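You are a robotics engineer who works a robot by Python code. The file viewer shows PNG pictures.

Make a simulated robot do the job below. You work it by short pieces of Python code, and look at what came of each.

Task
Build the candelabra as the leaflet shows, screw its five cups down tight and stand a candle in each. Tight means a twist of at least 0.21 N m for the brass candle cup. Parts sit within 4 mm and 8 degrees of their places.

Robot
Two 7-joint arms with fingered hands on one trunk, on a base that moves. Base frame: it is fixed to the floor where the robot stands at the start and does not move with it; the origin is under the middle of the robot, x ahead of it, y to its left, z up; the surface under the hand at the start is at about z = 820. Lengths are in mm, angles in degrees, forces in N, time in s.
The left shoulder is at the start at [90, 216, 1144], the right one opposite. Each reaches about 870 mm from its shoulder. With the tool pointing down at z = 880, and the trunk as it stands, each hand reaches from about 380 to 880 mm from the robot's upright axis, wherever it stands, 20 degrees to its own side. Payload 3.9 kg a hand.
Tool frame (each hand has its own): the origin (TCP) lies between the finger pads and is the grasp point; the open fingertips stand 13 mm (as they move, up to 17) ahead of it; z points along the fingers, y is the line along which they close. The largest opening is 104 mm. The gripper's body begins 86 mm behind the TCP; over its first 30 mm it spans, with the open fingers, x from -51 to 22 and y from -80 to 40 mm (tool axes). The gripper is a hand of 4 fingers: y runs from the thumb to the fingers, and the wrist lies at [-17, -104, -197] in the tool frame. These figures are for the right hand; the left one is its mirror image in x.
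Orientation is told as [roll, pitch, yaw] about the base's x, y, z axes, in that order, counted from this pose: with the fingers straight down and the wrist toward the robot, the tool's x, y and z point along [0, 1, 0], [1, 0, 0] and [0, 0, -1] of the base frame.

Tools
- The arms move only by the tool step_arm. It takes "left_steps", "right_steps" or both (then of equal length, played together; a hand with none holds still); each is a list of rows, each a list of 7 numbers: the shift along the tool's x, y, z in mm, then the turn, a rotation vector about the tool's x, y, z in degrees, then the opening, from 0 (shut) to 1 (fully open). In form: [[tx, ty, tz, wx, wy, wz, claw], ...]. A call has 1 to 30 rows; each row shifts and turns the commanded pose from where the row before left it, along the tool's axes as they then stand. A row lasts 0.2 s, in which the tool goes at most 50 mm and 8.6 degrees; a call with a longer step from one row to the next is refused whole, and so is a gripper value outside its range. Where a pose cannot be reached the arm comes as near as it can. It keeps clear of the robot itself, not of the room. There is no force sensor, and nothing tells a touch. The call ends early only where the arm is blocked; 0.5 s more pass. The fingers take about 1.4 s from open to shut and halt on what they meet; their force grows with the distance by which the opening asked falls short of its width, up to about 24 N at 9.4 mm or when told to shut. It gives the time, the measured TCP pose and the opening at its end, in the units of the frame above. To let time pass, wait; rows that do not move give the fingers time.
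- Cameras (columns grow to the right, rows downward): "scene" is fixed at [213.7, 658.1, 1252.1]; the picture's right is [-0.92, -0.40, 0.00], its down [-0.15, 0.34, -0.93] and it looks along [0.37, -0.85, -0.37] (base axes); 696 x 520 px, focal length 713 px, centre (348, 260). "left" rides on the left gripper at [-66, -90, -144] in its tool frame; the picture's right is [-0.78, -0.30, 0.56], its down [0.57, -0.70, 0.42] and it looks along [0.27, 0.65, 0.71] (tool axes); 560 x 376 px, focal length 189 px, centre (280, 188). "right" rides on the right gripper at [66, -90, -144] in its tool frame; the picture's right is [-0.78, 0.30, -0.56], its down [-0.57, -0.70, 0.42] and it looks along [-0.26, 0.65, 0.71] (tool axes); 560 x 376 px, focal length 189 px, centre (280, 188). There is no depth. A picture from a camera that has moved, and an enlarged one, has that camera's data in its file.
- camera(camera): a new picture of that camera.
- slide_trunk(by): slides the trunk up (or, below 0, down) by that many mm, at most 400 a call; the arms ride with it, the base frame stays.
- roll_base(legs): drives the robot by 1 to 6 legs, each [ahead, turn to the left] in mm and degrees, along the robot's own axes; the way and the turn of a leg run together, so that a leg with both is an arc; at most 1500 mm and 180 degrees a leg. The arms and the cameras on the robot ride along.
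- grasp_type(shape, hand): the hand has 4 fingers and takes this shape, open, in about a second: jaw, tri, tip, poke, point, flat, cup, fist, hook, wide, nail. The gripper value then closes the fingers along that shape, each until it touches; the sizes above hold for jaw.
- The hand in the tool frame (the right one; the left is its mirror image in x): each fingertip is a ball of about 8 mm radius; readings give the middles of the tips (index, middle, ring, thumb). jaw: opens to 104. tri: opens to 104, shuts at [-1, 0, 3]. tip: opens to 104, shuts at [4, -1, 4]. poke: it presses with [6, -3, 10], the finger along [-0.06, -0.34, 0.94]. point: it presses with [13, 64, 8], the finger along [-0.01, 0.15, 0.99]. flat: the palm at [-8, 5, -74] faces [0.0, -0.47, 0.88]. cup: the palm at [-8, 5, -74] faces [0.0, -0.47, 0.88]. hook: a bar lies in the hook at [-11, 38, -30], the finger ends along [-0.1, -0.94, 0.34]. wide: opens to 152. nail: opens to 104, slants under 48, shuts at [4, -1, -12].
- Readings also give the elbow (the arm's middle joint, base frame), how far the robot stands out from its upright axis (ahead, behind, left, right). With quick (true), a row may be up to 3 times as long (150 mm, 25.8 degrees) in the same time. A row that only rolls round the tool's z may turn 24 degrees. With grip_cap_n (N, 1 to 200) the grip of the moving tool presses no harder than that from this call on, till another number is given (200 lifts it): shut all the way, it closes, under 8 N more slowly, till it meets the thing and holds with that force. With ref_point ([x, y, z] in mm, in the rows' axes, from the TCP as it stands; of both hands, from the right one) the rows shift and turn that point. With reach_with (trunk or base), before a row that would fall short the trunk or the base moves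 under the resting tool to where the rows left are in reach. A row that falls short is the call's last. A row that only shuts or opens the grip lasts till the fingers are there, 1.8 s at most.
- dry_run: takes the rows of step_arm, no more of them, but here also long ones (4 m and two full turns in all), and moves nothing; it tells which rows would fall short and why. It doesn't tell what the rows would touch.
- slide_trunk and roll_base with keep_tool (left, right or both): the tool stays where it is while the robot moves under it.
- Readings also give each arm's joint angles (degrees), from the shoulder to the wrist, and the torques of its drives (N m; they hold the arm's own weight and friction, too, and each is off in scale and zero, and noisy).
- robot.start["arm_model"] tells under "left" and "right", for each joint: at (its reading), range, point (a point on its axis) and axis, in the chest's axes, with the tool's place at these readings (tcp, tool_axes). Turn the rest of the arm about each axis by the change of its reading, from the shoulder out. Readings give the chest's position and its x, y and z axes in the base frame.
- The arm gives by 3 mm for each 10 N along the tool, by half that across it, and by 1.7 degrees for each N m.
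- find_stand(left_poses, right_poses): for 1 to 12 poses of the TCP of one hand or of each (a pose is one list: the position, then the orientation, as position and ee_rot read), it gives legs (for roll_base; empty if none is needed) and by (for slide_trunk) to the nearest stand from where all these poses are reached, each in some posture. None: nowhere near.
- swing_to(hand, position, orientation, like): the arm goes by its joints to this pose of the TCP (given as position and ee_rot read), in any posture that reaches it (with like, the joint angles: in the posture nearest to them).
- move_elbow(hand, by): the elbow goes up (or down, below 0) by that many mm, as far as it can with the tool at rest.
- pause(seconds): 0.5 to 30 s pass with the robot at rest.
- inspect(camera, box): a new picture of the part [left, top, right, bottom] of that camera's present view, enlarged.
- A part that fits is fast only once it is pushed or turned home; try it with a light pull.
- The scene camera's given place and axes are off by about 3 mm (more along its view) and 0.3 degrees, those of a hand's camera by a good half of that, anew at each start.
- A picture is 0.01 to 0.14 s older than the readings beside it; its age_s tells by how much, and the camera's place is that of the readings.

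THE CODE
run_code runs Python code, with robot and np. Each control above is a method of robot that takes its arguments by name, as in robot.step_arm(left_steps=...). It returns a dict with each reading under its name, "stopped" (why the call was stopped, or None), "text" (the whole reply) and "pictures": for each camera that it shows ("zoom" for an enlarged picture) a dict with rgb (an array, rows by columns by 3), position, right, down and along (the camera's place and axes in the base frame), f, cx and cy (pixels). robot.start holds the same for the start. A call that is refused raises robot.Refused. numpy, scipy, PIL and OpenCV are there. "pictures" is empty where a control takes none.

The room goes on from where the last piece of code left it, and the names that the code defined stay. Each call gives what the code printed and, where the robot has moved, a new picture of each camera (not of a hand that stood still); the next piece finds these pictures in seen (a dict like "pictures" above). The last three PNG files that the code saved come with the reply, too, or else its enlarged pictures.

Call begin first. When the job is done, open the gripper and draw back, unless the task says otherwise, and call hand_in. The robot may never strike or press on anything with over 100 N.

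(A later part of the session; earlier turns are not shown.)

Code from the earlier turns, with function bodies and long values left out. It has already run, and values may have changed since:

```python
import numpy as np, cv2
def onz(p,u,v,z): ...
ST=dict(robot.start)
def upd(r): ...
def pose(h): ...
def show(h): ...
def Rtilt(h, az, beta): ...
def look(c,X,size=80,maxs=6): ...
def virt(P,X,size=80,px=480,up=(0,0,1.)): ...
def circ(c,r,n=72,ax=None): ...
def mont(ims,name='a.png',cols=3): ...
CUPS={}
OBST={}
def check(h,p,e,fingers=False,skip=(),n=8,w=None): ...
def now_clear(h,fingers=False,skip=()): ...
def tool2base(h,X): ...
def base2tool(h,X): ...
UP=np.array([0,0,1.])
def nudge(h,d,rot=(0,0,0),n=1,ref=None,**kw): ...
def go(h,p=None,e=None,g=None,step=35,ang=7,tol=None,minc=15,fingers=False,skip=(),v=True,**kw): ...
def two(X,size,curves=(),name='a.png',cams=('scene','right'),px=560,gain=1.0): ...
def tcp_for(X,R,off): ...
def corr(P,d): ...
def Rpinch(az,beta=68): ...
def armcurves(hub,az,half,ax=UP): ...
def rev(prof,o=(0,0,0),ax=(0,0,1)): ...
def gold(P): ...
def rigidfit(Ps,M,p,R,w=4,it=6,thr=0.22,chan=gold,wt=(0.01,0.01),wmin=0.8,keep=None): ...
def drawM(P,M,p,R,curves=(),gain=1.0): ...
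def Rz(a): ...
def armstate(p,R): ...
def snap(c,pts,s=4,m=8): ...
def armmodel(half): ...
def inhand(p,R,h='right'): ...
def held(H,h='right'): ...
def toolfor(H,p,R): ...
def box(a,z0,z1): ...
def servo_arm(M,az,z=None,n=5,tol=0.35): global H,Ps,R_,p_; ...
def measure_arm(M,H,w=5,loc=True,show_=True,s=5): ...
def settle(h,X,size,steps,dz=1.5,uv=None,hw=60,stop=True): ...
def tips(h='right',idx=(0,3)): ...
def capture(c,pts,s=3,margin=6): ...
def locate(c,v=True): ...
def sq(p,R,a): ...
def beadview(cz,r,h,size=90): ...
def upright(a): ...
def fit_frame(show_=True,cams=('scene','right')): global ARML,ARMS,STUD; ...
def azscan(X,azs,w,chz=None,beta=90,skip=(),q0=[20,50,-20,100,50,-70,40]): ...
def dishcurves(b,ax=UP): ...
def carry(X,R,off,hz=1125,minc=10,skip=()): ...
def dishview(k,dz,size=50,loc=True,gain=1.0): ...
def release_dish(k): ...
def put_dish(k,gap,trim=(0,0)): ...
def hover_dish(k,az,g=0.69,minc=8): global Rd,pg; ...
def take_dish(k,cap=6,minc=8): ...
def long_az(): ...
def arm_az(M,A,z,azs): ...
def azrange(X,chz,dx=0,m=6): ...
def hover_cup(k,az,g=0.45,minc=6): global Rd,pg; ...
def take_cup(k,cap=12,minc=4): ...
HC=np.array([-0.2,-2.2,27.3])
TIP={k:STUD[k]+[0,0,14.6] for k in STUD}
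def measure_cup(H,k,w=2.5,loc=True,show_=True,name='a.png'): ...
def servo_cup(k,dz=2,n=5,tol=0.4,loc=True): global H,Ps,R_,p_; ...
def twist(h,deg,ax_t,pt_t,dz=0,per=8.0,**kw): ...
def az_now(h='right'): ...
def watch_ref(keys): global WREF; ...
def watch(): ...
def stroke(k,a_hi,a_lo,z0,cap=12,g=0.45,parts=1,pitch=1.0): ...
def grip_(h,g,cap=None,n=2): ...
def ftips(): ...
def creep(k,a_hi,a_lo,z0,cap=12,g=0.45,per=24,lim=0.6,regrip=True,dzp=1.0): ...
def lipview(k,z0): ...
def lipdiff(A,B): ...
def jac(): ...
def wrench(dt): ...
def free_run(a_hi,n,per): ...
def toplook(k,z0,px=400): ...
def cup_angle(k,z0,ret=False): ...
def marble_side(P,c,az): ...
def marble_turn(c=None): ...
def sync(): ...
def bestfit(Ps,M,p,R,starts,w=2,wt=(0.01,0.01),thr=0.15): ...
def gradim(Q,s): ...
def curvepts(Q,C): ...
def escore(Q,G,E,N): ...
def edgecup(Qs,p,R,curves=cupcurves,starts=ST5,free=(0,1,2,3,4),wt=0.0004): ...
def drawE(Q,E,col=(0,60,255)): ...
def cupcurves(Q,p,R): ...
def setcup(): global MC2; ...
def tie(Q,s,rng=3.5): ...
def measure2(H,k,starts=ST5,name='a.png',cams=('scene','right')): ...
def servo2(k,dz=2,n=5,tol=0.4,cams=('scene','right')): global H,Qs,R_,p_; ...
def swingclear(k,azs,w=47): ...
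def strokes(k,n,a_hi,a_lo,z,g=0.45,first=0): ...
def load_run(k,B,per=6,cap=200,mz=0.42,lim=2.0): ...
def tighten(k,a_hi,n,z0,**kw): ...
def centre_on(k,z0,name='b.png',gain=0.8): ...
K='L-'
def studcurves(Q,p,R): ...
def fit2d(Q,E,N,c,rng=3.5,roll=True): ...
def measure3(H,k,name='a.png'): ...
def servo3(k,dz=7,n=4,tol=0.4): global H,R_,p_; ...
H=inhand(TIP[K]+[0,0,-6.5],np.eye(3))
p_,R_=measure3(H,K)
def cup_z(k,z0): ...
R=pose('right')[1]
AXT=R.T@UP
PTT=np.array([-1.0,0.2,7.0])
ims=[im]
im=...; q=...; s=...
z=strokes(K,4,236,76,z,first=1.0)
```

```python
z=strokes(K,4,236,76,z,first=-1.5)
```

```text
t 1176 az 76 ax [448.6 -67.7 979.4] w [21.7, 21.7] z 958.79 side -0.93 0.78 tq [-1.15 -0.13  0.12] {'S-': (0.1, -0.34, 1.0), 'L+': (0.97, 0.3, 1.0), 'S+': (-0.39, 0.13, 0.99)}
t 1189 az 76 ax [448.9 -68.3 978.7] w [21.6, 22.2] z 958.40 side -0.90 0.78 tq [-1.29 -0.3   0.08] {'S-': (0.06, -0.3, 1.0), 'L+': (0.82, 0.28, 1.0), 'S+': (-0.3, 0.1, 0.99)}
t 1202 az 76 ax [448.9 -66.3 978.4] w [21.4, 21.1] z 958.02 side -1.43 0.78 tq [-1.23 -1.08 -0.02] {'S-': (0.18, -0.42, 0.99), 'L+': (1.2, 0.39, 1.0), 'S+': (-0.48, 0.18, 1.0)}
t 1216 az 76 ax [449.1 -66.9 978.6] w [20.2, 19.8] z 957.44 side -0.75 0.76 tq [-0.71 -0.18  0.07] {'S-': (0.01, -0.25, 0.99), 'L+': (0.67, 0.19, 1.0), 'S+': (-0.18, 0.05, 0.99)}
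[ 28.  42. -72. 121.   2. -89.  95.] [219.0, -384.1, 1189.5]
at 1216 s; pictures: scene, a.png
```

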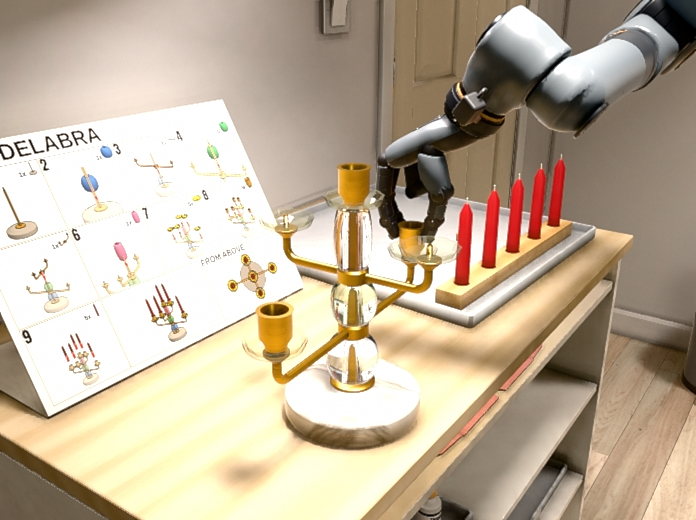

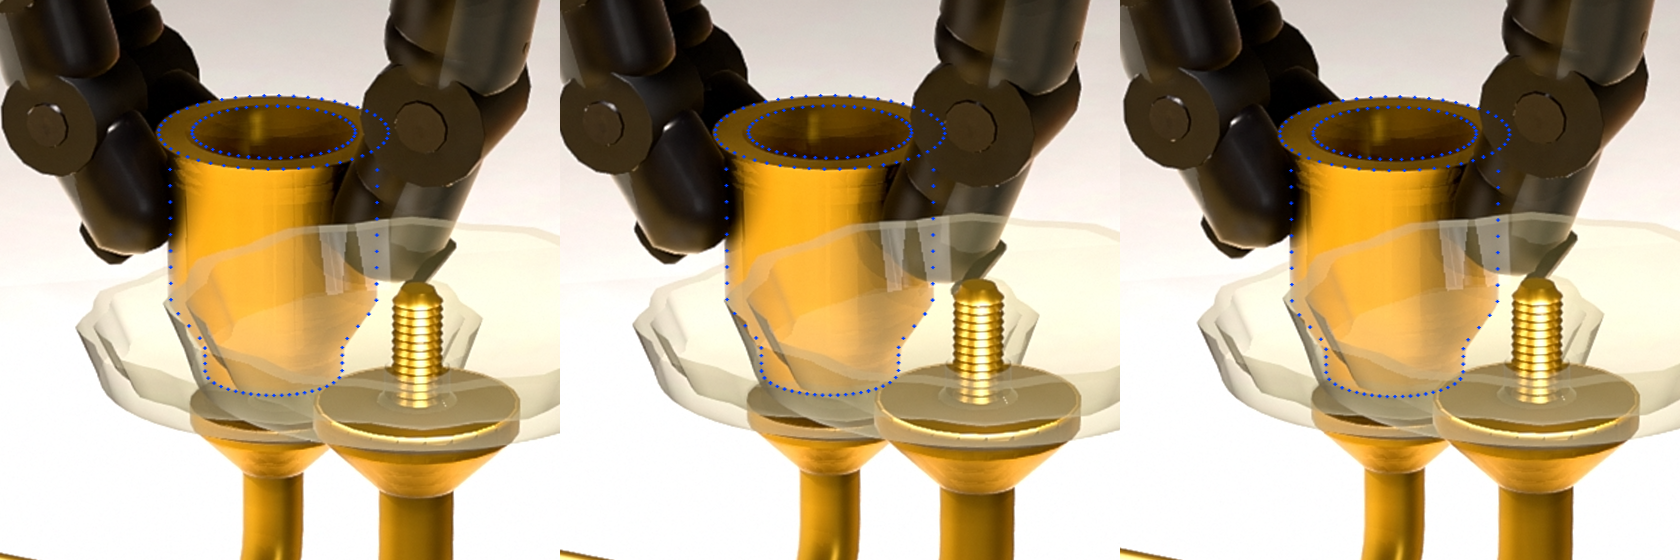

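```python
grip_('right',0.45);twist('right',120-az_now(),AXT,PTT,0);PTT=np.array([0.0,0.0,7.0])
centre_on(K,957.4,gain=0.8)
watch_ref(['S-','L+','S+'])
why,Ms=tighten(K,150,14,957.3,mz=0.38)
```

```text
cup [448.22 -68.04 957.43] [np.float64(-1.341), np.float64(-1.34)] hand axis [447.56 -68.48 980.3 ] shift [0.66 0.43 0.  ]
tips [  8.4  19.6 -10.6  17.8  -0.3 -19.6]
az 144 F [ 1.8 -0.1  4.9] Mz 0.06 d7 -0.04 [  8.1  17.8 -10.6  17.8  -1.2 -20.2] mv 0.18
az 138 F [-0.2 -1.2  5.7] Mz -0.13 d7 0.12 [  8.6  19.4 -10.6  17.8  -0.4 -19.3] mv 0.38
az 132 F [0.4 2.1 1.9] Mz -0.06 d7 0.14 [  8.4  18.6 -10.6  17.8  -0.4 -19.3] mv 0.42
az 126 F [0.7 1.7 1.4] Mz 0.08 d7 0.01 [  8.4  18.6 -10.6  17.8  -0.4 -19.3] mv 0.43
az 121 F [1.  0.5 1.3] Mz 0.03 d7 0.00 [  8.4  18.6 -10.6  17.8  -0.4 -19.3] mv 0.44
az 114 F [1.  0.2 3.1] Mz -0.12 d7 0.13 [  8.4  18.6 -10.6  17.8  -0.4 -19.3] mv 0.44
az 108 F [0.1 0.5 2.7] Mz 0.03 d7 0.03 [  8.4  18.6 -10.6  17.8  -0.4 -19.3] mv 0.60
az 102 F [0.3 1.6 3.1] Mz -0.03 d7 0.12 [  8.4  18.6 -10.6  17.8  -0.4 -19.3] mv 0.60
az 96 F [0.3 1.9 2.1] Mz 0.04 d7 0.06 [  8.4  18.6 -10.6  17.8  -0.4 -19.3] mv 0.54
az 90 F [-1.4 -0.5  3.4] Mz -0.05 d7 0.04 [  8.4  18.6 -10.6  17.8  -0.4 -19.3] mv 0.50
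az 84 F [0.2 0.2 2. ] Mz -0.06 d7 0.08 [  8.4  18.6 -10.6  17.8  -0.4 -19.3] mv 0.54
az 78 F [-1.1 -0.8  3.1] Mz -0.03 d7 0.01 [  8.4  18.6 -10.6  17.8  -0.4 -19.3] mv 0.38
az 72 F [-1.4 -1.1  4.5] Mz -0.15 d7 0.11 [  8.4  18.6 -10.6  17.8   0.2 -18.8] mv 0.23
az 66 F [-0.4 -0.1  4.3] Mz -0.08 d7 0.09 [  8.4  18.6 -10.6  17.8   0.2 -18.8] mv 0.23
z 957.27 side -0.23 0.85 {'S-': (0.02, -0.1, 0.99), 'L+': (0.31, 0.23, 1.0), 'S+': (-0.17, 0.07, 0.99)} [ 27.  37. -71. 119.   1. -97. 101.]
at 1244 s; pictures: scene, right, b.png, a.png
```

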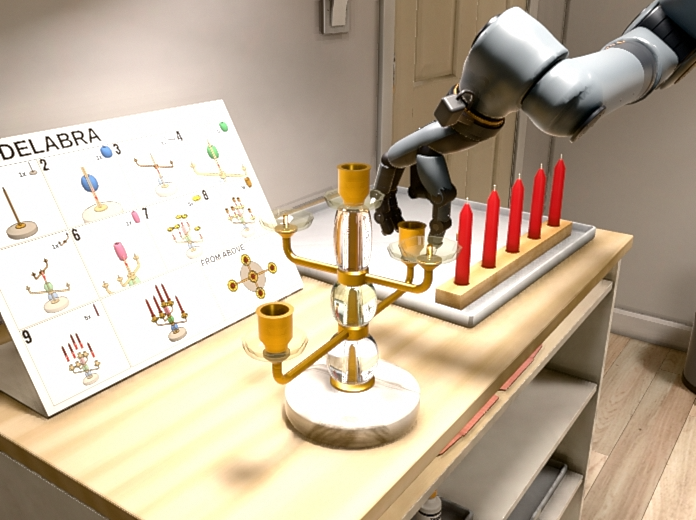

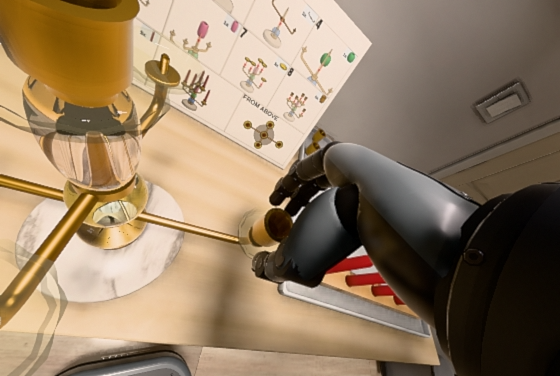

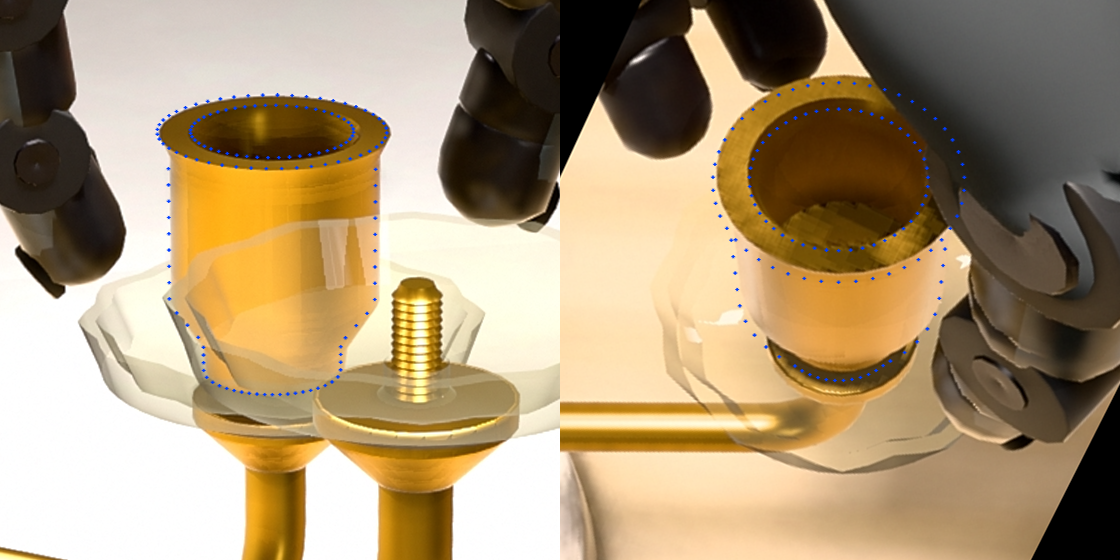

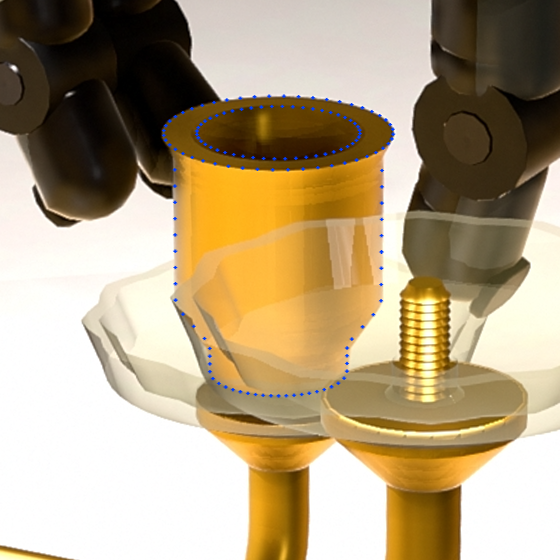

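```python
why,Ms=tighten(K,140,12,957.1,mz=0.38)
```

```text
tips [  7.8  18.5 -10.1  18.5  -0.4 -20.5]
az 134 F [ 2.1 -1.2  2.3] Mz -0.08 d7 0.02 [  8.4  16.7 -10.1  18.5  -1.  -20.2] mv 0.14
az 128 F [ 1.1 -2.5  3.4] Mz -0.16 d7 0.06 [  8.4  16.7 -10.1  18.5  -1.  -20.2] mv 0.20
az 122 F [ 1.4 -2.5  2.8] Mz -0.11 d7 0.02 [  8.4  16.7 -10.1  18.5  -1.  -20.2] mv 0.21
az 116 F [ 1.2 -1.7  2.9] Mz -0.16 d7 0.09 [  8.4  16.7 -10.1  18.5  -0.5 -20.4] mv 0.22
az 110 F [ 0.1 -3.2  5. ] Mz -0.14 d7 0.05 [  8.4  16.7 -10.1  18.5  -0.5 -20.4] mv 0.30
az 104 F [ 0.6 -3.5  3.6] Mz -0.22 d7 0.08 [  7.7  16.8 -10.1  18.5   1.3 -19.7] mv 0.25
az 98 F [-0.1 -4.5  4.5] Mz -0.13 d7 -0.01 [  7.7  16.8 -10.1  18.5  -0.1 -19.9] mv 0.26
az 92 F [-0.3 -5.3  2.9] Mz -0.08 d7 -0.10 [  7.7  16.8 -11.4  19.4  -0.1 -19.9] mv 0.16
az 86 F [ 0.  -4.6  3.5] Mz -0.19 d7 0.04 [  8.1  15.3 -11.4  19.4  -0.5 -19.4] mv 0.07
az 80 F [-1.4 -6.1  3.3] Mz -0.20 d7 -0.03 [  8.1  15.3 -11.4  19.4  -1.2 -20.2] mv 0.08
az 74 F [-1.8 -5.8  3.1] Mz -0.23 d7 0.01 [  8.1  15.3 -11.4  19.4  -1.2 -20.2] mv 0.33
az 68 F [-1.7 -4.7  1.2] Mz -0.29 d7 0.08 [  8.1  15.3 -11.4  19.4   0.7 -20.1] mv 0.61
z 957.08 side 0.29 0.84 {'S-': (-0.11, -0.01, 1.0), 'L+': (-0.13, -0.03, 1.0), 'S+': (0.0, -0.01, 1.0)} [ 27.  38. -71. 118.   1. -96. 100.]
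at 1267 s; pictures: scene, a.png
```

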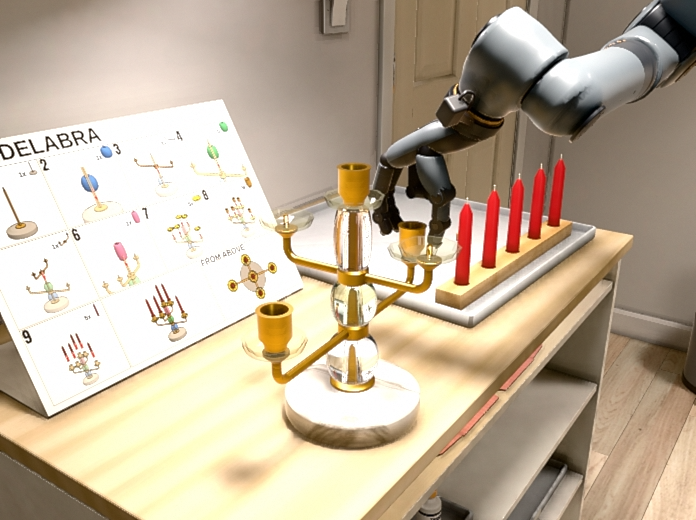

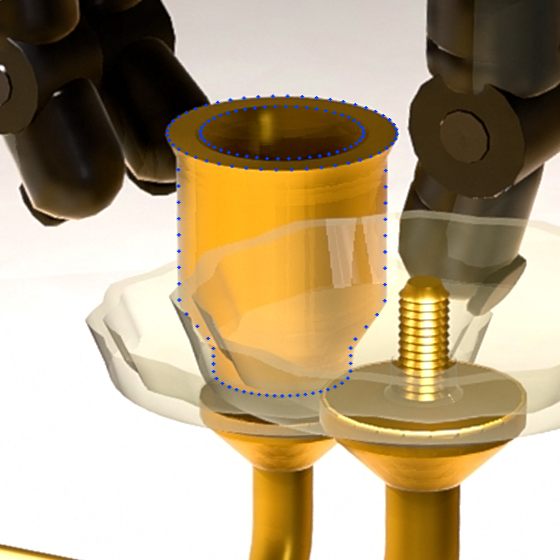

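```python
nudge('right',[0.3,1.2,0])
why,Ms=tighten(K,126,10,957.0,mz=0.38)
```

```text
tips [  7.3  17.9 -10.7  17.1  -0.3 -21.3]
az 120 F [ 1.8  0.2 -1.2] Mz 0.05 d7 -0.05 [  7.5  15.8 -10.7  17.1  -2.1 -20.8] mv 0.04
az 114 F [ 0.6 -0.6  2.8] Mz -0.30 d7 0.25 [  7.6  15.7 -10.7  17.1  -2.8 -21.6] mv 0.05
az 108 F [ 2.1 -1.2  0.4] Mz -0.31 d7 0.22 [  7.6  15.7 -10.7  17.1  -4.  -21.9] mv 0.08
az 103 F [ 0.9 -0.6  0.7] Mz -0.41 d7 0.31 [  7.6  15.7 -10.7  17.1  -1.8 -20.9] mv 0.18
az 96 F [ 1.4 -0.  -0.6] Mz -0.34 d7 0.28 [  7.6  15.7 -10.7  17.1  -2.1 -20.4] mv 0.27
az 91 F [ 0.4  0.7 -0.1] Mz -0.34 d7 0.30 [  7.6  15.7 -10.7  17.1  -0.5 -21.7] mv 0.42
az 84 F [-1.3 -4.4  1.6] Mz -0.31 d7 0.09 [  8.   13.8 -11.1  18.4   5.2 -18.9] mv 0.54
stop: thumb
z 956.94 side 0.80 0.86 {'S-': (-0.23, 0.12, 0.99), 'L+': (-0.61, -0.25, 1.0), 'S+': (0.24, -0.12, 0.99)} [ 28.  45. -72. 122.   2. -84.  89.]
at 1286 s; pictures: scene, right, a.png
```

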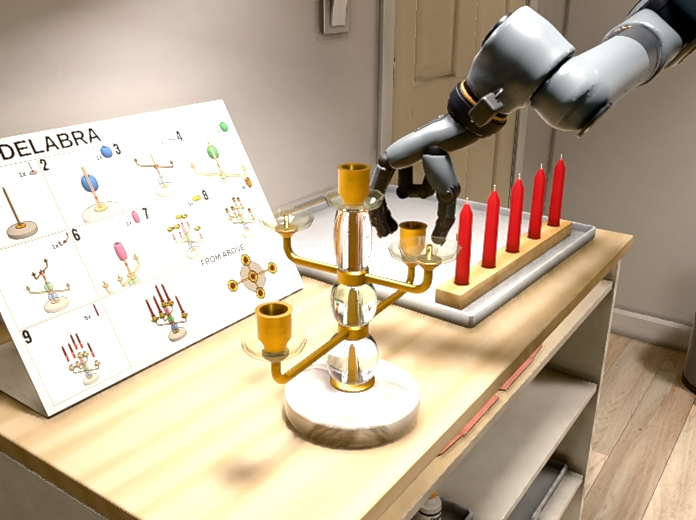

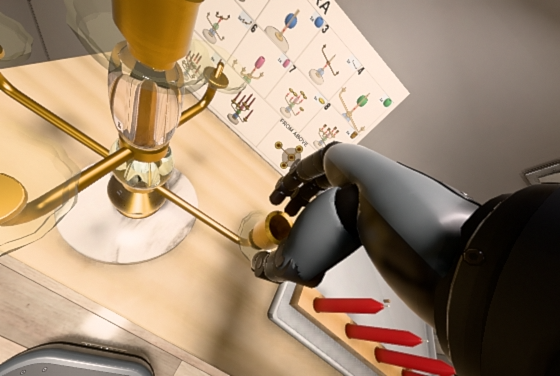

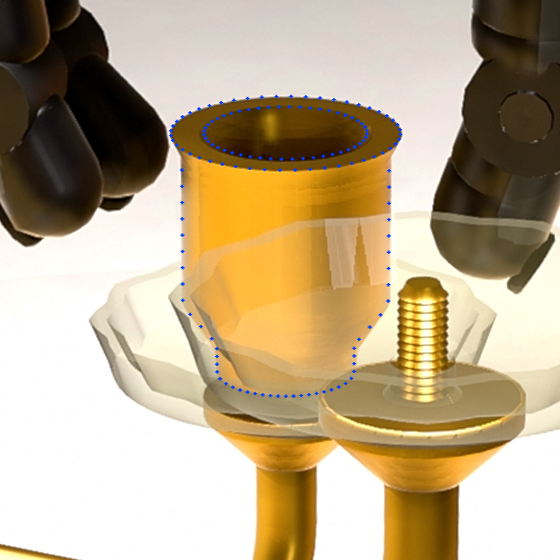

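```python
twist('right',115-az_now(),AXT,PTT,0)
go('right',pose('right')[0]+[0,0,45],step=12,minc=None,v=False)
OBST['cupL-']=0;sync()
go('right',np.r_[pose('right')[0][:2],1150],fingers=True,minc=10)
go('right',[500,10,1150],Rtilt('right',115,90),fingers=True,minc=10)
fit_frame();sync();print(marble_turn()[:3])
for chz in [1240,1160,1100,1050]:
    print(chz,'c2',azscan(np.r_[CUPS['c2'][:2],854.3],range(55,150,15),47,chz=chz,skip=('c2',)))
    print(chz,'c1',azscan(np.r_[CUPS['c1'][:2],854.3],range(40,170,15),47,chz=chz,skip=('c1','c2')))
```

```text
right [ 447.9  -67.7 1150.5] err [-0.6  3.1 -0.5] [ 0.  -0.1 -0. ] w 47.3 q [ 47  68 -62 144  37 -72  64] clear 99 index cupC
right [ 499.7    7.9 1148.9] err [0.3 2.1 1.1] [-0.2  0.1 -0. ] w 47.3 q [ 56  49 -66 128  38 -75  65] clear 66 index cupC
hub [466.12  60.66 927.58] az 81.6 tilt [ 0.36 -0.02] (252, 0.05)
hub [466.21  60.38 987.73] az 171.1 tilt [-0.66 -0.35] (389, 0.14)
{'L+': array([485.24, 189.26, 953.31]), 'L-': array([447.32, -67.96, 953.45]), 'S-': array([ 385.9 ,   72.81, 1012.69]), 'S+': array([ 545.92,   47.63, 1014.37]), 'C': array([ 466.4 ,   60.75, 1048.8 ])}
(np.float64(-1.8), np.int64(0), np.float32(0.99395627))
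1240 c2 55:ok m50 c10(cam) | 70:ok m56 c16(middle) | 85:ok m59 c16(middle) | 100:ok m58 c20(middle) | 115:ok m52 c24(ring) | 130:ok m36 c27(ring) | 145:X m19 c32(ring)
1240 c1 40:X m19 c-5(fore) | 55:X m19 c0(cam) | 70:X m19 c-13(cam) | 85:X m19 c14(cam) | 100:X m19 c43(cam) | 115:X m19 c72(cam) | 130:X m19 c74(palm) | 145:X m19 c74(palm) | 160:X m19 c74(palm)
1160 c2 55:ok m39 c6(fore) | 70:ok m47 c4(fore) | 85:ok m53 c9(fore) | 100:ok m57 c19(fore) | 115:ok m57 c24(ring) | 130:ok m51 c27(ring) | 145:ok m29 c32(ring)
1160 c1 40:X m19 c-5(fore) | 55:ok m19 c0(cam) | 70:ok m28 c-13(cam) | 85:ok m26 c14(cam) | 100:X m19 c43(cam) | 115:X m19 c72(cam) | 130:X m19 c74(palm) | 145:X m19 c74(palm) | 160:X m19 c74(palm)
1100 c2 55:ok m33 c-24(fore) | 70:ok m40 c-23(fore) | 85:ok m47 c-13(fore) | 100:ok m51 c-4(fore) | 115:ok m50 c-3(fore) | 130:ok m45 c4(fore) | 145:ok m38 c14(fore)
1100 c1 40:X m19 c-5(fore) | 55:ok m30 c0(cam) | 70:ok m37 c-13(cam) | 85:ok m37 c14(cam) | 100:ok m25 c38(fore) | 115:X m19 c54(fore) | 130:X m19 c53(fore) | 145:X m19 c53(fore) | 160:X m19 c55(fore)
1050 c2 55:ok m28 c-47(fore) | 70:ok m35 c-42(fore) | 85:ok m42 c-28(fore) | 100:ok m46 c-22(fore) | 115:ok m45 c-22(fore) | 130:ok m41 c-13(fore) | 145:ok m34 c-12(fore)
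1050 c1 40:ok m19 c-5(fore) | 55:ok m34 c0(cam) | 70:ok m40 c-13(cam) | 85:ok m40 c-12(fore) | 100:ok m30 c6(fore) | 115:X m19 c31(upper) | 130:X m19 c30(fore) | 145:X m19 c29(fore) | 160:X m19 c30(fore)
at 1290 s; pictures: scene, right, a.png
```

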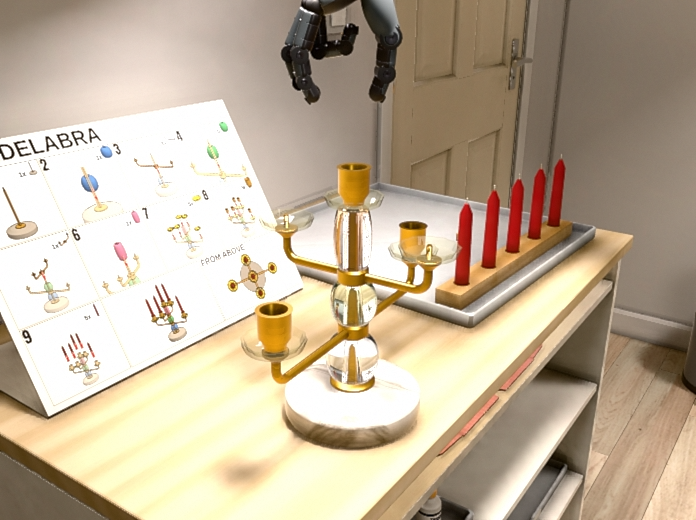

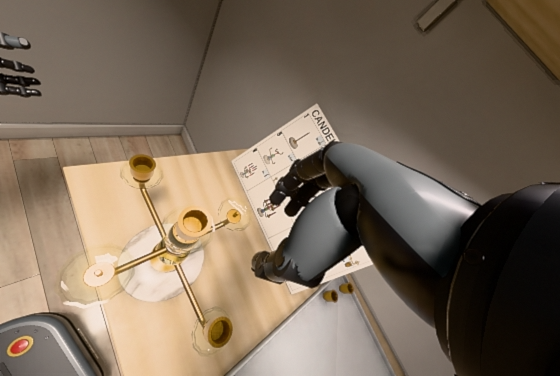

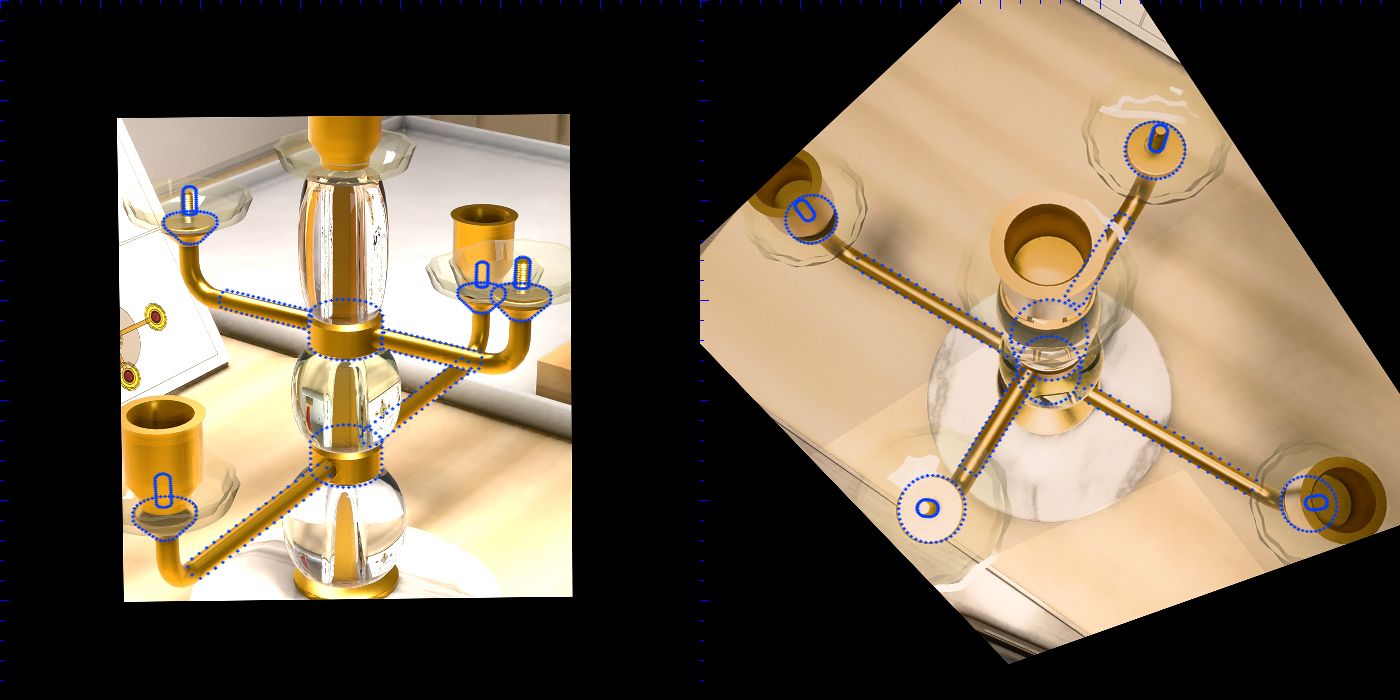

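```python
go('right',[560,-150,1170],Rtilt('right',105,90),fingers=True,minc=10)
go('right',[640,-310,1220],Rtilt('right',105,90),fingers=True,minc=10)
upd(robot.slide_trunk(by=-140));show('right');print(ST['chest position'],now_clear('right',True),ST['left_position'])
Qs=hover_cup('c2',105,minc=12)
```

```text
right [ 560.2 -147.  1173. ] err [-0.2 -3.  -3. ] [-0.3 -0.2 -0.2] w 47.2 q [ 50  71 -55 127  50 -65  56] clear 194 thumb cupL-
right [ 643.5 -310.4 1218.9] err [-3.5  0.4  1.1] [ 0.1 -0.2  0.2] w 47.2 q [ 53  80 -48 105  76 -57  25] clear 170 index leaf11
right [ 642.9 -310.6 1080.7] [-0.2  0.  14.7] w 47.2 q [ 53.2  80.7 -49.4 105.1  75.3 -56.4  25.7] elb [ 217.9 -477.9 1256.9] t 1296.2
[-0.2, 0.5, 1246.7] (np.float64(108.39342462263089), 'index', 'leaf11') [453.3, 517.1, 732.5]
right [ 742.7 -289.6 1088.9] err [0.7 0.4 1.1] [-0.1  0.2  0.2] w 47.2 q [ 66  60 -53  76  74 -61  15] clear 30 index leaf11
right [ 743.3 -289.4  889. ] err [0.1 0.2 0.3] [0.3 0.3 0.1] w 47.2 q [ 53  48 -59  65  65 -41  13] clear 32 middle c1
at 1303 s; pictures: scene, right, left, a.png
```

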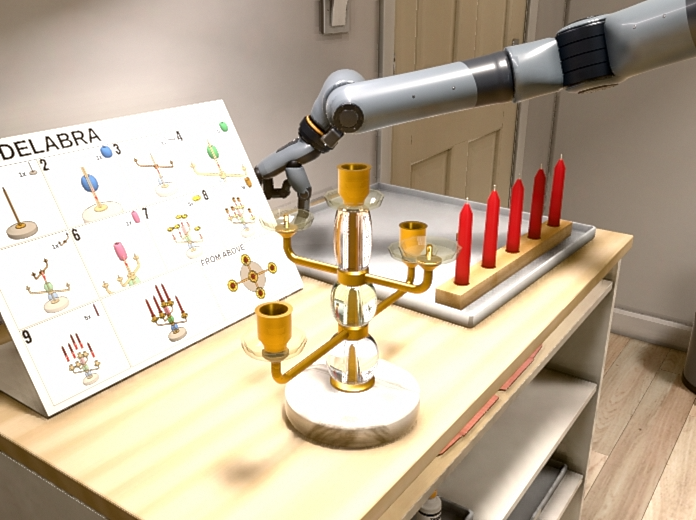

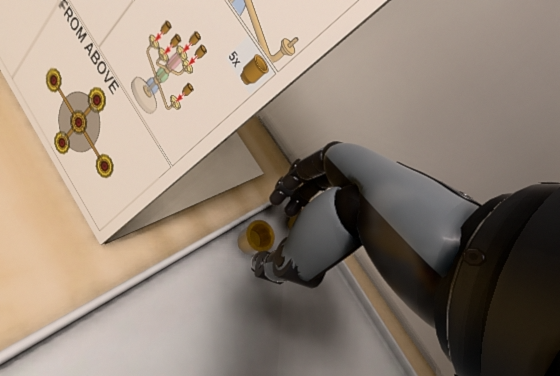

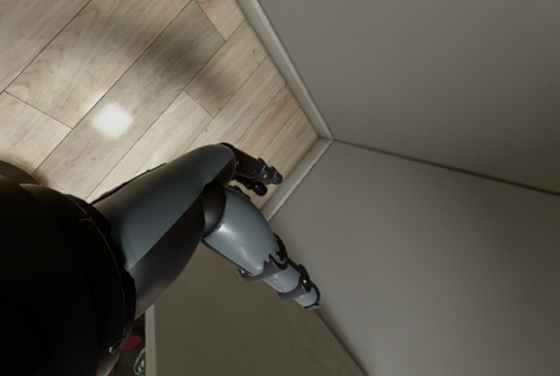

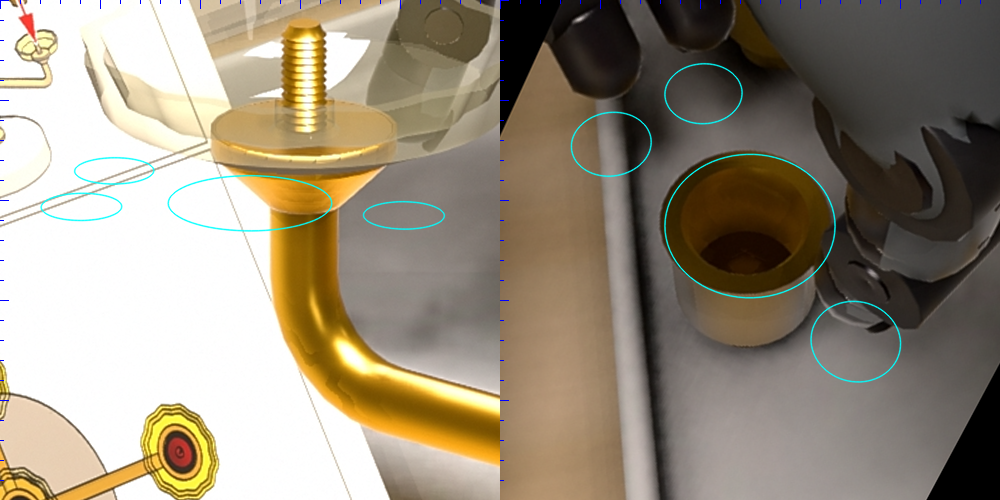

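```python
Q=Qs[1]
for zz in (838,843,848):
    a=onz(Q,112,120,zz);b=onz(Q,148,480,zz);n=np.cross(b-a,UP);n/=np.linalg.norm(n)
    print(zz,a,b,[round(float((t-a)@n),1) for t in tips('right',(0,1,3))],(CUPS['c2']-a)@n)
print(onz(Q,246,223,863.4)-CUPS['c2'])
mont([Q['rgb']],'a.png')
```

```text
838 [ 796.44 -277.03  838.  ] [ 710.89 -256.02  838.  ] [-0.7, -20.6, -40.6] -25.508257574402244
843 [ 792.47 -276.32  843.  ] [ 709.14 -255.85  843.  ] [-0.4, -20.4, -40.3] -25.25302325134705
848 [ 788.5 -275.6  848. ] [ 707.39 -255.69  848.  ] [-0.2, -20.1, -40.0] -24.997788928291826
[0.2  0.75 0.17]
at 1303 s; pictures: a.png
```

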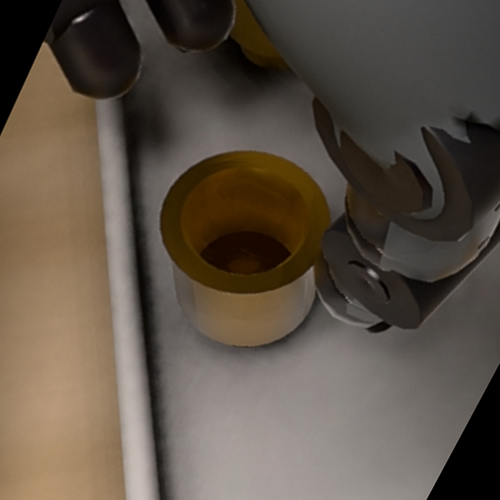

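```python
CUPS['c2']=CUPS['c2']+[0.1,0.5,0]
X=np.r_[CUPS['c2'][:2],827+23.5];Rd=Rtilt('right',73,90);pg=tcp_for(X,Rd,[-0.6,-1.0,3.8])
go('right',pg+[0,0,35],Rd,step=12,ang=5,tol=0.9,fingers=True,minc=12,skip=('c2',))
print([round(float((t-a)@n),1) for t in tips('right',(0,1,3))],check('right',pg,Rd,True,('c2',)))
Qs=two(CUPS['c2']-[0,0,10],110,[circ(CUPS['c2'],16.3)]+[circ(t*[1,1,0]+[0,0,843],8) for t in tips('right',(0,1,3))],'a.png',cams=('right',),px=500,gain=1.6)
```

```text
right [ 742.6 -289.6  888.4] err [1.3 0.3 0.9] [ 0.3 -0.1  0.2] w 47.2 q [ 52  45 -59  67  38 -55  61] clear 28 middle c1
[-16.0, -38.3, -23.0] (np.float64(13.85430924173994), 'middle', 'c1', np.float64(1.0))
at 1306 s; pictures: scene, right, a.png
```

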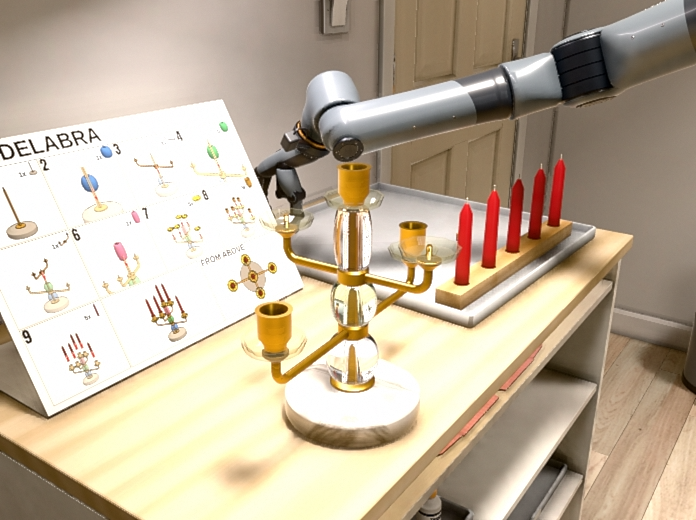

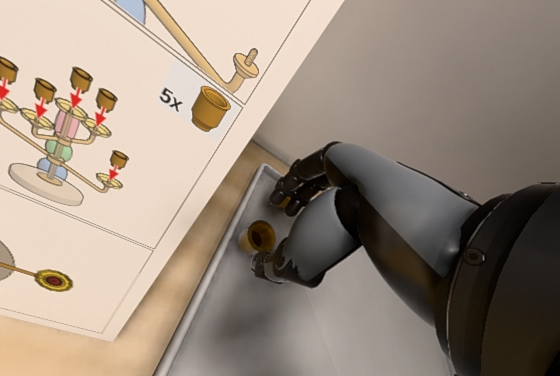

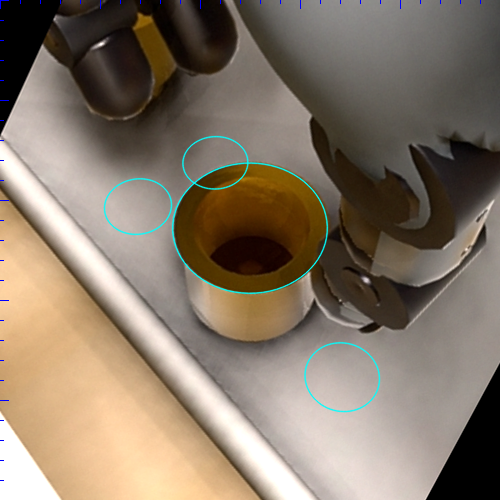

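```python
take_cup('c2',minc=10)
go('right',[700,-320,1000],Rtilt('right',90,90),fingers=True,minc=12)
go('right',[640,-310,1080],Rtilt('right',105,90),fingers=True,minc=12)
upd(robot.slide_trunk(by=140));print(ST['chest position'])
go('right',[570,-80,1160],Rtilt('right',150,90),fingers=True,minc=15)
K='S+'
print(azscan(STUD[K]+[0,0,31],range(75,260,15),42,chz=1385,skip=('dish'+K,'S-1')))
R_=Rtilt('right',160,90)
carry(TIP[K]+[0,0,8],R_,HC,hz=1150,minc=5,skip=('dish'+K,'S-1'))
H=inhand(tool2base('right',HC),np.eye(3));p_,R_=measure3(H,K)
```

```text
width 33.4 [[8.9, 25.3, 4.0], [-11.2, 22.9, 3.1], [-30.2, -6.4, -55.3], [0.4, -21.8, 2.1]]
width 24.5 [[7.8, 18.9, 3.9], [-11.6, 20.6, 4.0], [-30.4, -7.1, -59.1], [-0.1, -21.5, 3.5]]
width 22.9 [[7.8, 18.9, 3.9], [-11.4, 19.6, 2.7], [-29.9, -5.7, -64.2], [-0.7, -20.5, 2.8]]
22.5 [[7.8, 18.9, 3.9], [-10.5, 18.9, 3.4], [-29.9, -5.7, -64.2], [-0.7, -20.5, 2.8]]
right [ 698.2 -319.1 1000.4] err [ 1.8 -0.9 -0.4] [-0.2  0.3 -0.2] w 22.5 q [ 50  65 -52  90  56 -56  40] clear 76 index leaf11
right [ 641.2 -310.8 1078.5] err [-1.2  0.8  1.5] [-0.1 -0.2  0.1] w 22.5 q [ 49  79 -44 105  74 -59  24] clear 120 index leaf11
[1.1, -0.3, 1387.0]
right [ 567.5  -78.9 1161.7] err [ 2.5 -1.1 -1.7] [0.1 0.1 0. ] w 23.1 q [ 54  60 -52 114  79 -58   0] clear 136 index dishS+
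75:ok m19 c8(thumb) | 90:ok m27 c9(thumb) | 105:ok m36 c13(thumb) | 120:ok m40 c19(thumb) | 135:ok m40 c27(thumb) | 150:ok m42 c35(thumb) | 165:ok m46 c41(index) | 180:ok m45 c32(index) | 195:ok m36 c24(index) | 210:ok m27 c15(index) | 225:ok m18 c9(index) | 240:ok m11 c6(index) | 255:ok m5 c7(index)
right [ 544.8   50.4 1063.9] err [ 1.7 -0.6  0.4] [ 0.1 -0.   0.2] w 23.2 q [ 55  39 -65 102  66 -52   0] clear 38 thumb dishC
scene [-1.19  1.26] 0.88 [-3.55 -0.16  1.01] 0.72 | right [-1.12 -0.08] 0.75 [-1.67 -3.25 -3.98] 0.57 | off [0.09 2.22 9.31] tilt [-1.69  0.95]
at 1325 s; pictures: scene, right, left, c.png, a.png
```

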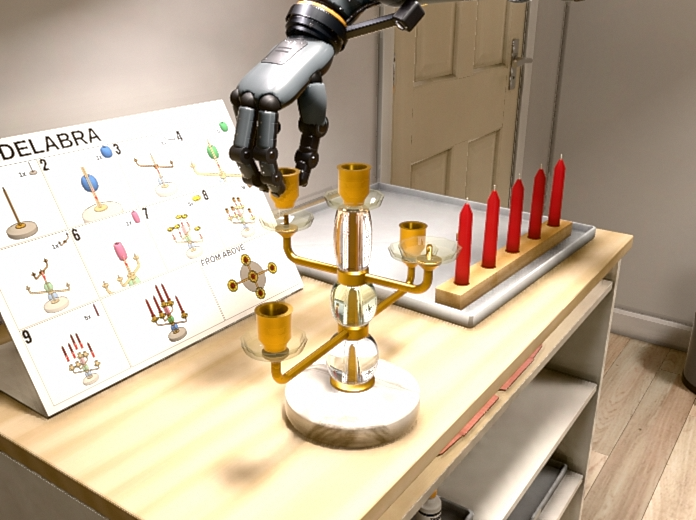

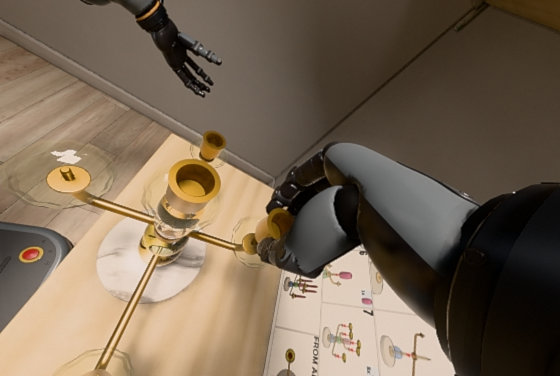

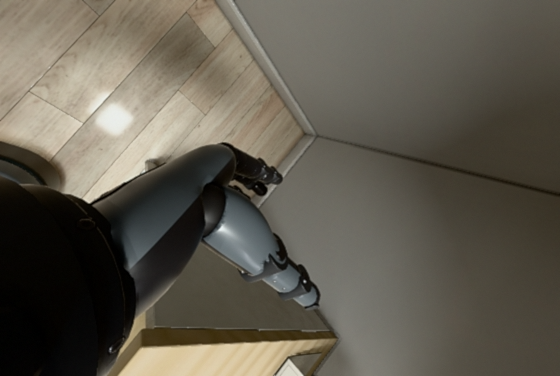

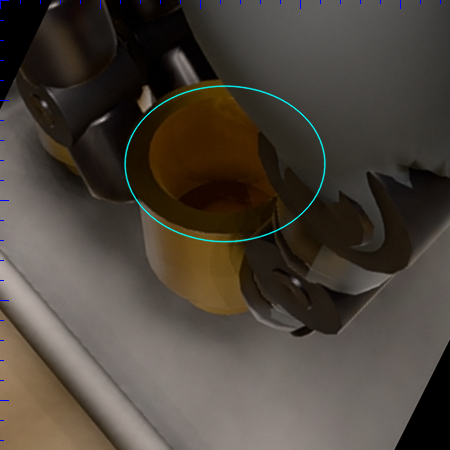

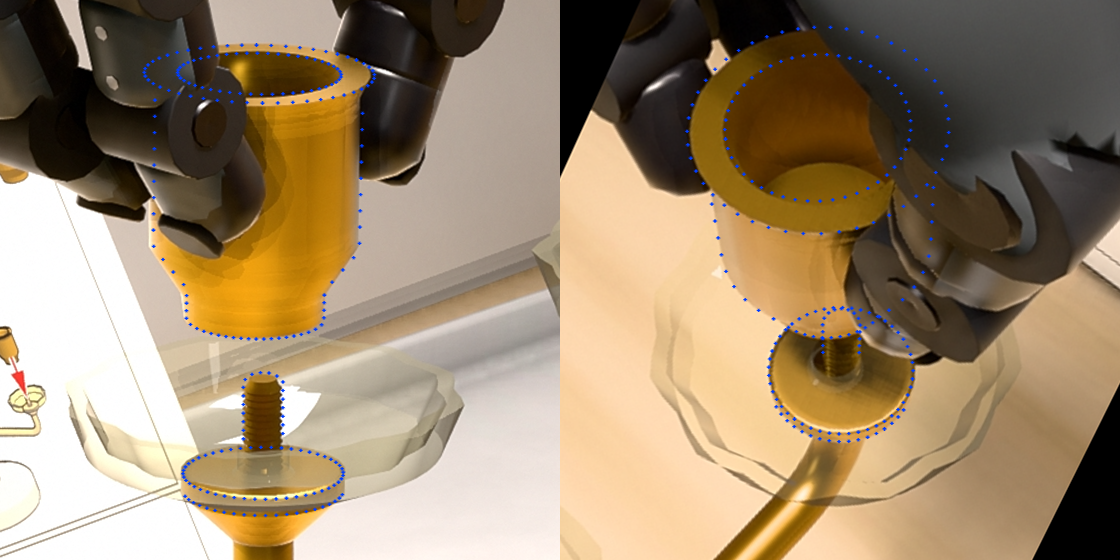

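```python
STUD[K]=STUD[K]+[0.6,1.4,-1.1];sync()
H=inhand(p_+[0.6,1.4,-1.1],np.eye(3));p_,R_=measure3(H,K)
print(servo3(K,dz=6));show('right')
```

```text
scene [ 0.02 -0.14] 0.9 [-0.08 -0.02  1.22] 0.72 | right [-0.29  0.41] 0.74 [-0.61  0.42 -3.34] 0.56 | off [0.03 2.55 9.28] tilt [-1.79  0.84]
scene [ 0.01 -0.14] 0.9 [-0.63  0.74 -0.08] 0.72 | right [ 0.96 -0.63] 0.66 [ 1.18 -1.55  0.28] 0.57 | off [ 0.69 -1.07  6.51] tilt [-0.67  0.91]
scene [ 0.03 -0.14] 0.9 [ 0.02 -0.16  0.33] 0.72 | right [ 0.62 -0.23] 0.68 [ 0.75 -1.14 -0.12] 0.57 | off [-0.46  0.28  6.31] tilt [-0.87  0.56]
scene [ 0.03 -0.13] 0.9 [ 0.38 -1.06 -0.77] 0.71 | right [0.03 0.69] 0.67 [-0.45 -0.64  0.47] 0.57 | off [-0.39  0.63  5.72] tilt [-0.09  0.66]
scene [ 0.02 -0.15] 0.9 [0.92 0.64 0.36] 0.71 | right [ 1.05 -0.22] 0.67 [ 0.42  0.57 -0.29] 0.58 | off [0.03 0.49 5.2 ] tilt [-0.51  0.61]
False
right [ 546.4   47.5 1060.3] [ 1.4  0.  70.4] w 23.2 q [ 55.3  38.9 -64.6 100.7  68.9 -52.1  -2.4] elb [ 321.4 -342.5 1276.3] t 1326.6
at 1327 s; pictures: scene, right, a.png
```

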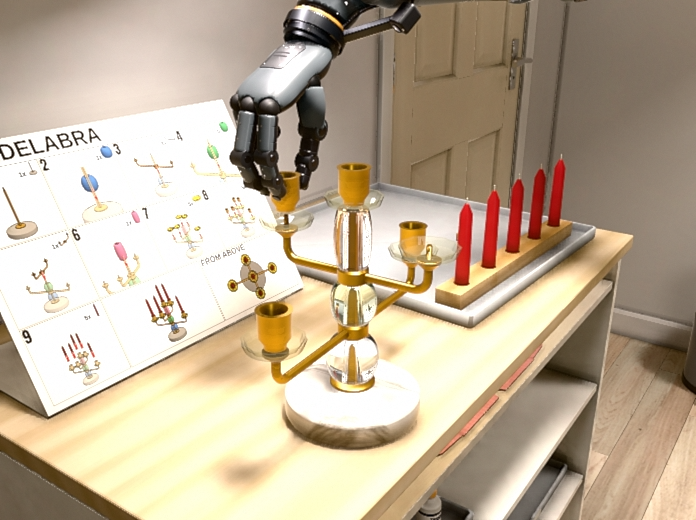

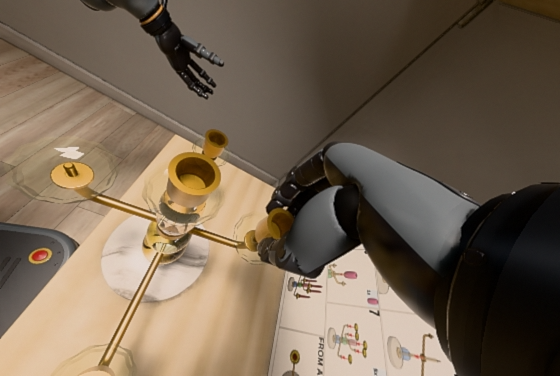

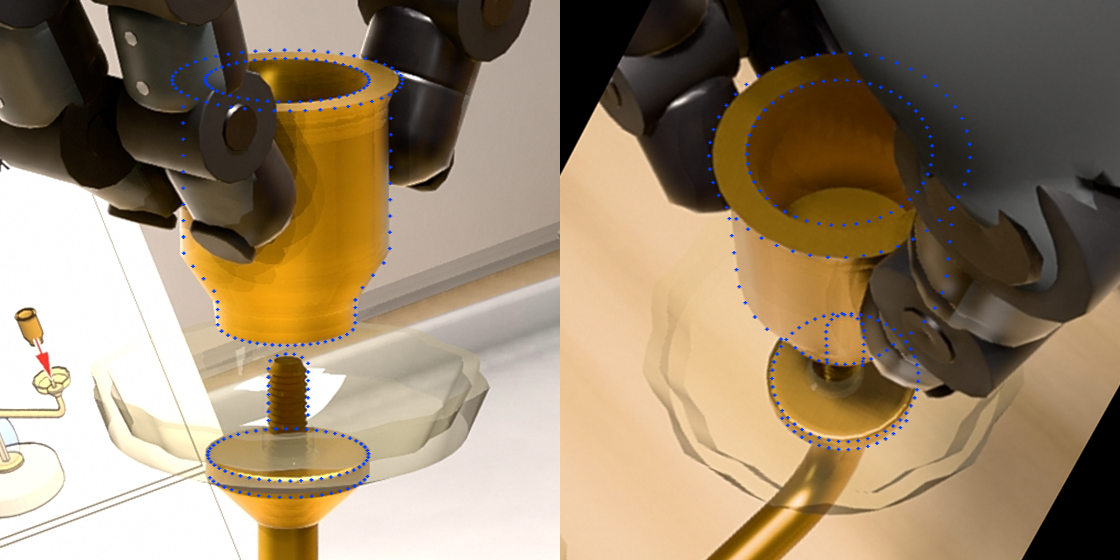

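```python
watch_ref(['S-','L+'])
nudge('right',[0,0,-3.2],n=2);H=inhand(p_-[0,0,3.2],R_);p_,R_=measure3(H,K,name='b.png');z0=(p_-TIP[K])[2]
if np.abs((p_-TIP[K])[:2]).max()<1.0:
    over=settle('right',p_+[0,0,20],60,14,dz=1.0,uv=(330,160),hw=60)
    z,s,q,im=cup_z(K,TIP[K][2]-5);print(z,z-TIP[K][2],s,q,over,watch());mont([im],'a.png')
```

```text
scene [ 0.05 -0.13] 0.9 [ 1.1  -1.45 -0.09] 0.7 | right [ 1.98 -0.73] 0.59 [2.15 0.39 1.42] 0.58 | off [-0.8  -0.16  3.33] tilt [-0.3   0.47]
cmd 1.0 sunk 1.71 side 0.11 q 1.00 [545.1, 46.1, 1057.5] [-1.9 -1.7  1. ]
cmd 2.0 sunk 2.27 side -0.18 q 1.00 [545.3, 46.3, 1057.0] [-3.8 -2.9  1.1]
cmd 3.0 sunk 3.76 side -0.51 q 0.99 [545.8, 47.1, 1054.7] [-2.  -2.5  1.1]
cmd 4.0 sunk 4.74 side -1.04 q 0.99 [546.2, 46.7, 1053.9] [-3.5 -3.   1.5]
cmd 5.0 sunk 5.70 side -0.51 q 0.99 [545.3, 47.4, 1051.0] [-3.8 -3.   1.3]
cmd 6.0 sunk 6.43 side -0.87 q 0.99 [545.4, 48.0, 1051.8] [-3.7 -2.8  1.4]
cmd 7.0 sunk 7.33 side -0.58 q 0.99 [544.7, 48.1, 1050.5] [-0.8  0.2 -0. ]
cmd 8.0 sunk 8.16 side -0.31 q 0.99 [545.3, 46.5, 1049.7] [0.7 0.5 0.2]
cmd 9.0 sunk 8.61 side 0.06 q 0.98 [544.8, 46.5, 1049.4] [1.3 1.1 0.3]
cmd 10.0 sunk 10.09 side -0.21 q 0.99 [545.5, 47.5, 1047.9] [-1.4 -0.6  0.8]
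cmd 11.0 sunk 10.14 side -0.22 q 0.99 [545.5, 47.5, 1047.7] [-2.8 -2.8  3.3]
cmd 12.0 sunk 10.23 side -0.34 q 0.98 [545.9, 47.6, 1047.4] [-2.4 -3.   6.1]
1021.2081501449314 -6.662425201464089 0.49022799572512943 0.71 1.7701819129281127 {'S-': (-0.22, 0.12, 0.99), 'L+': (-0.17, -0.06, 1.0)}
at 1333 s; pictures: scene, right, b.png, a.png
```

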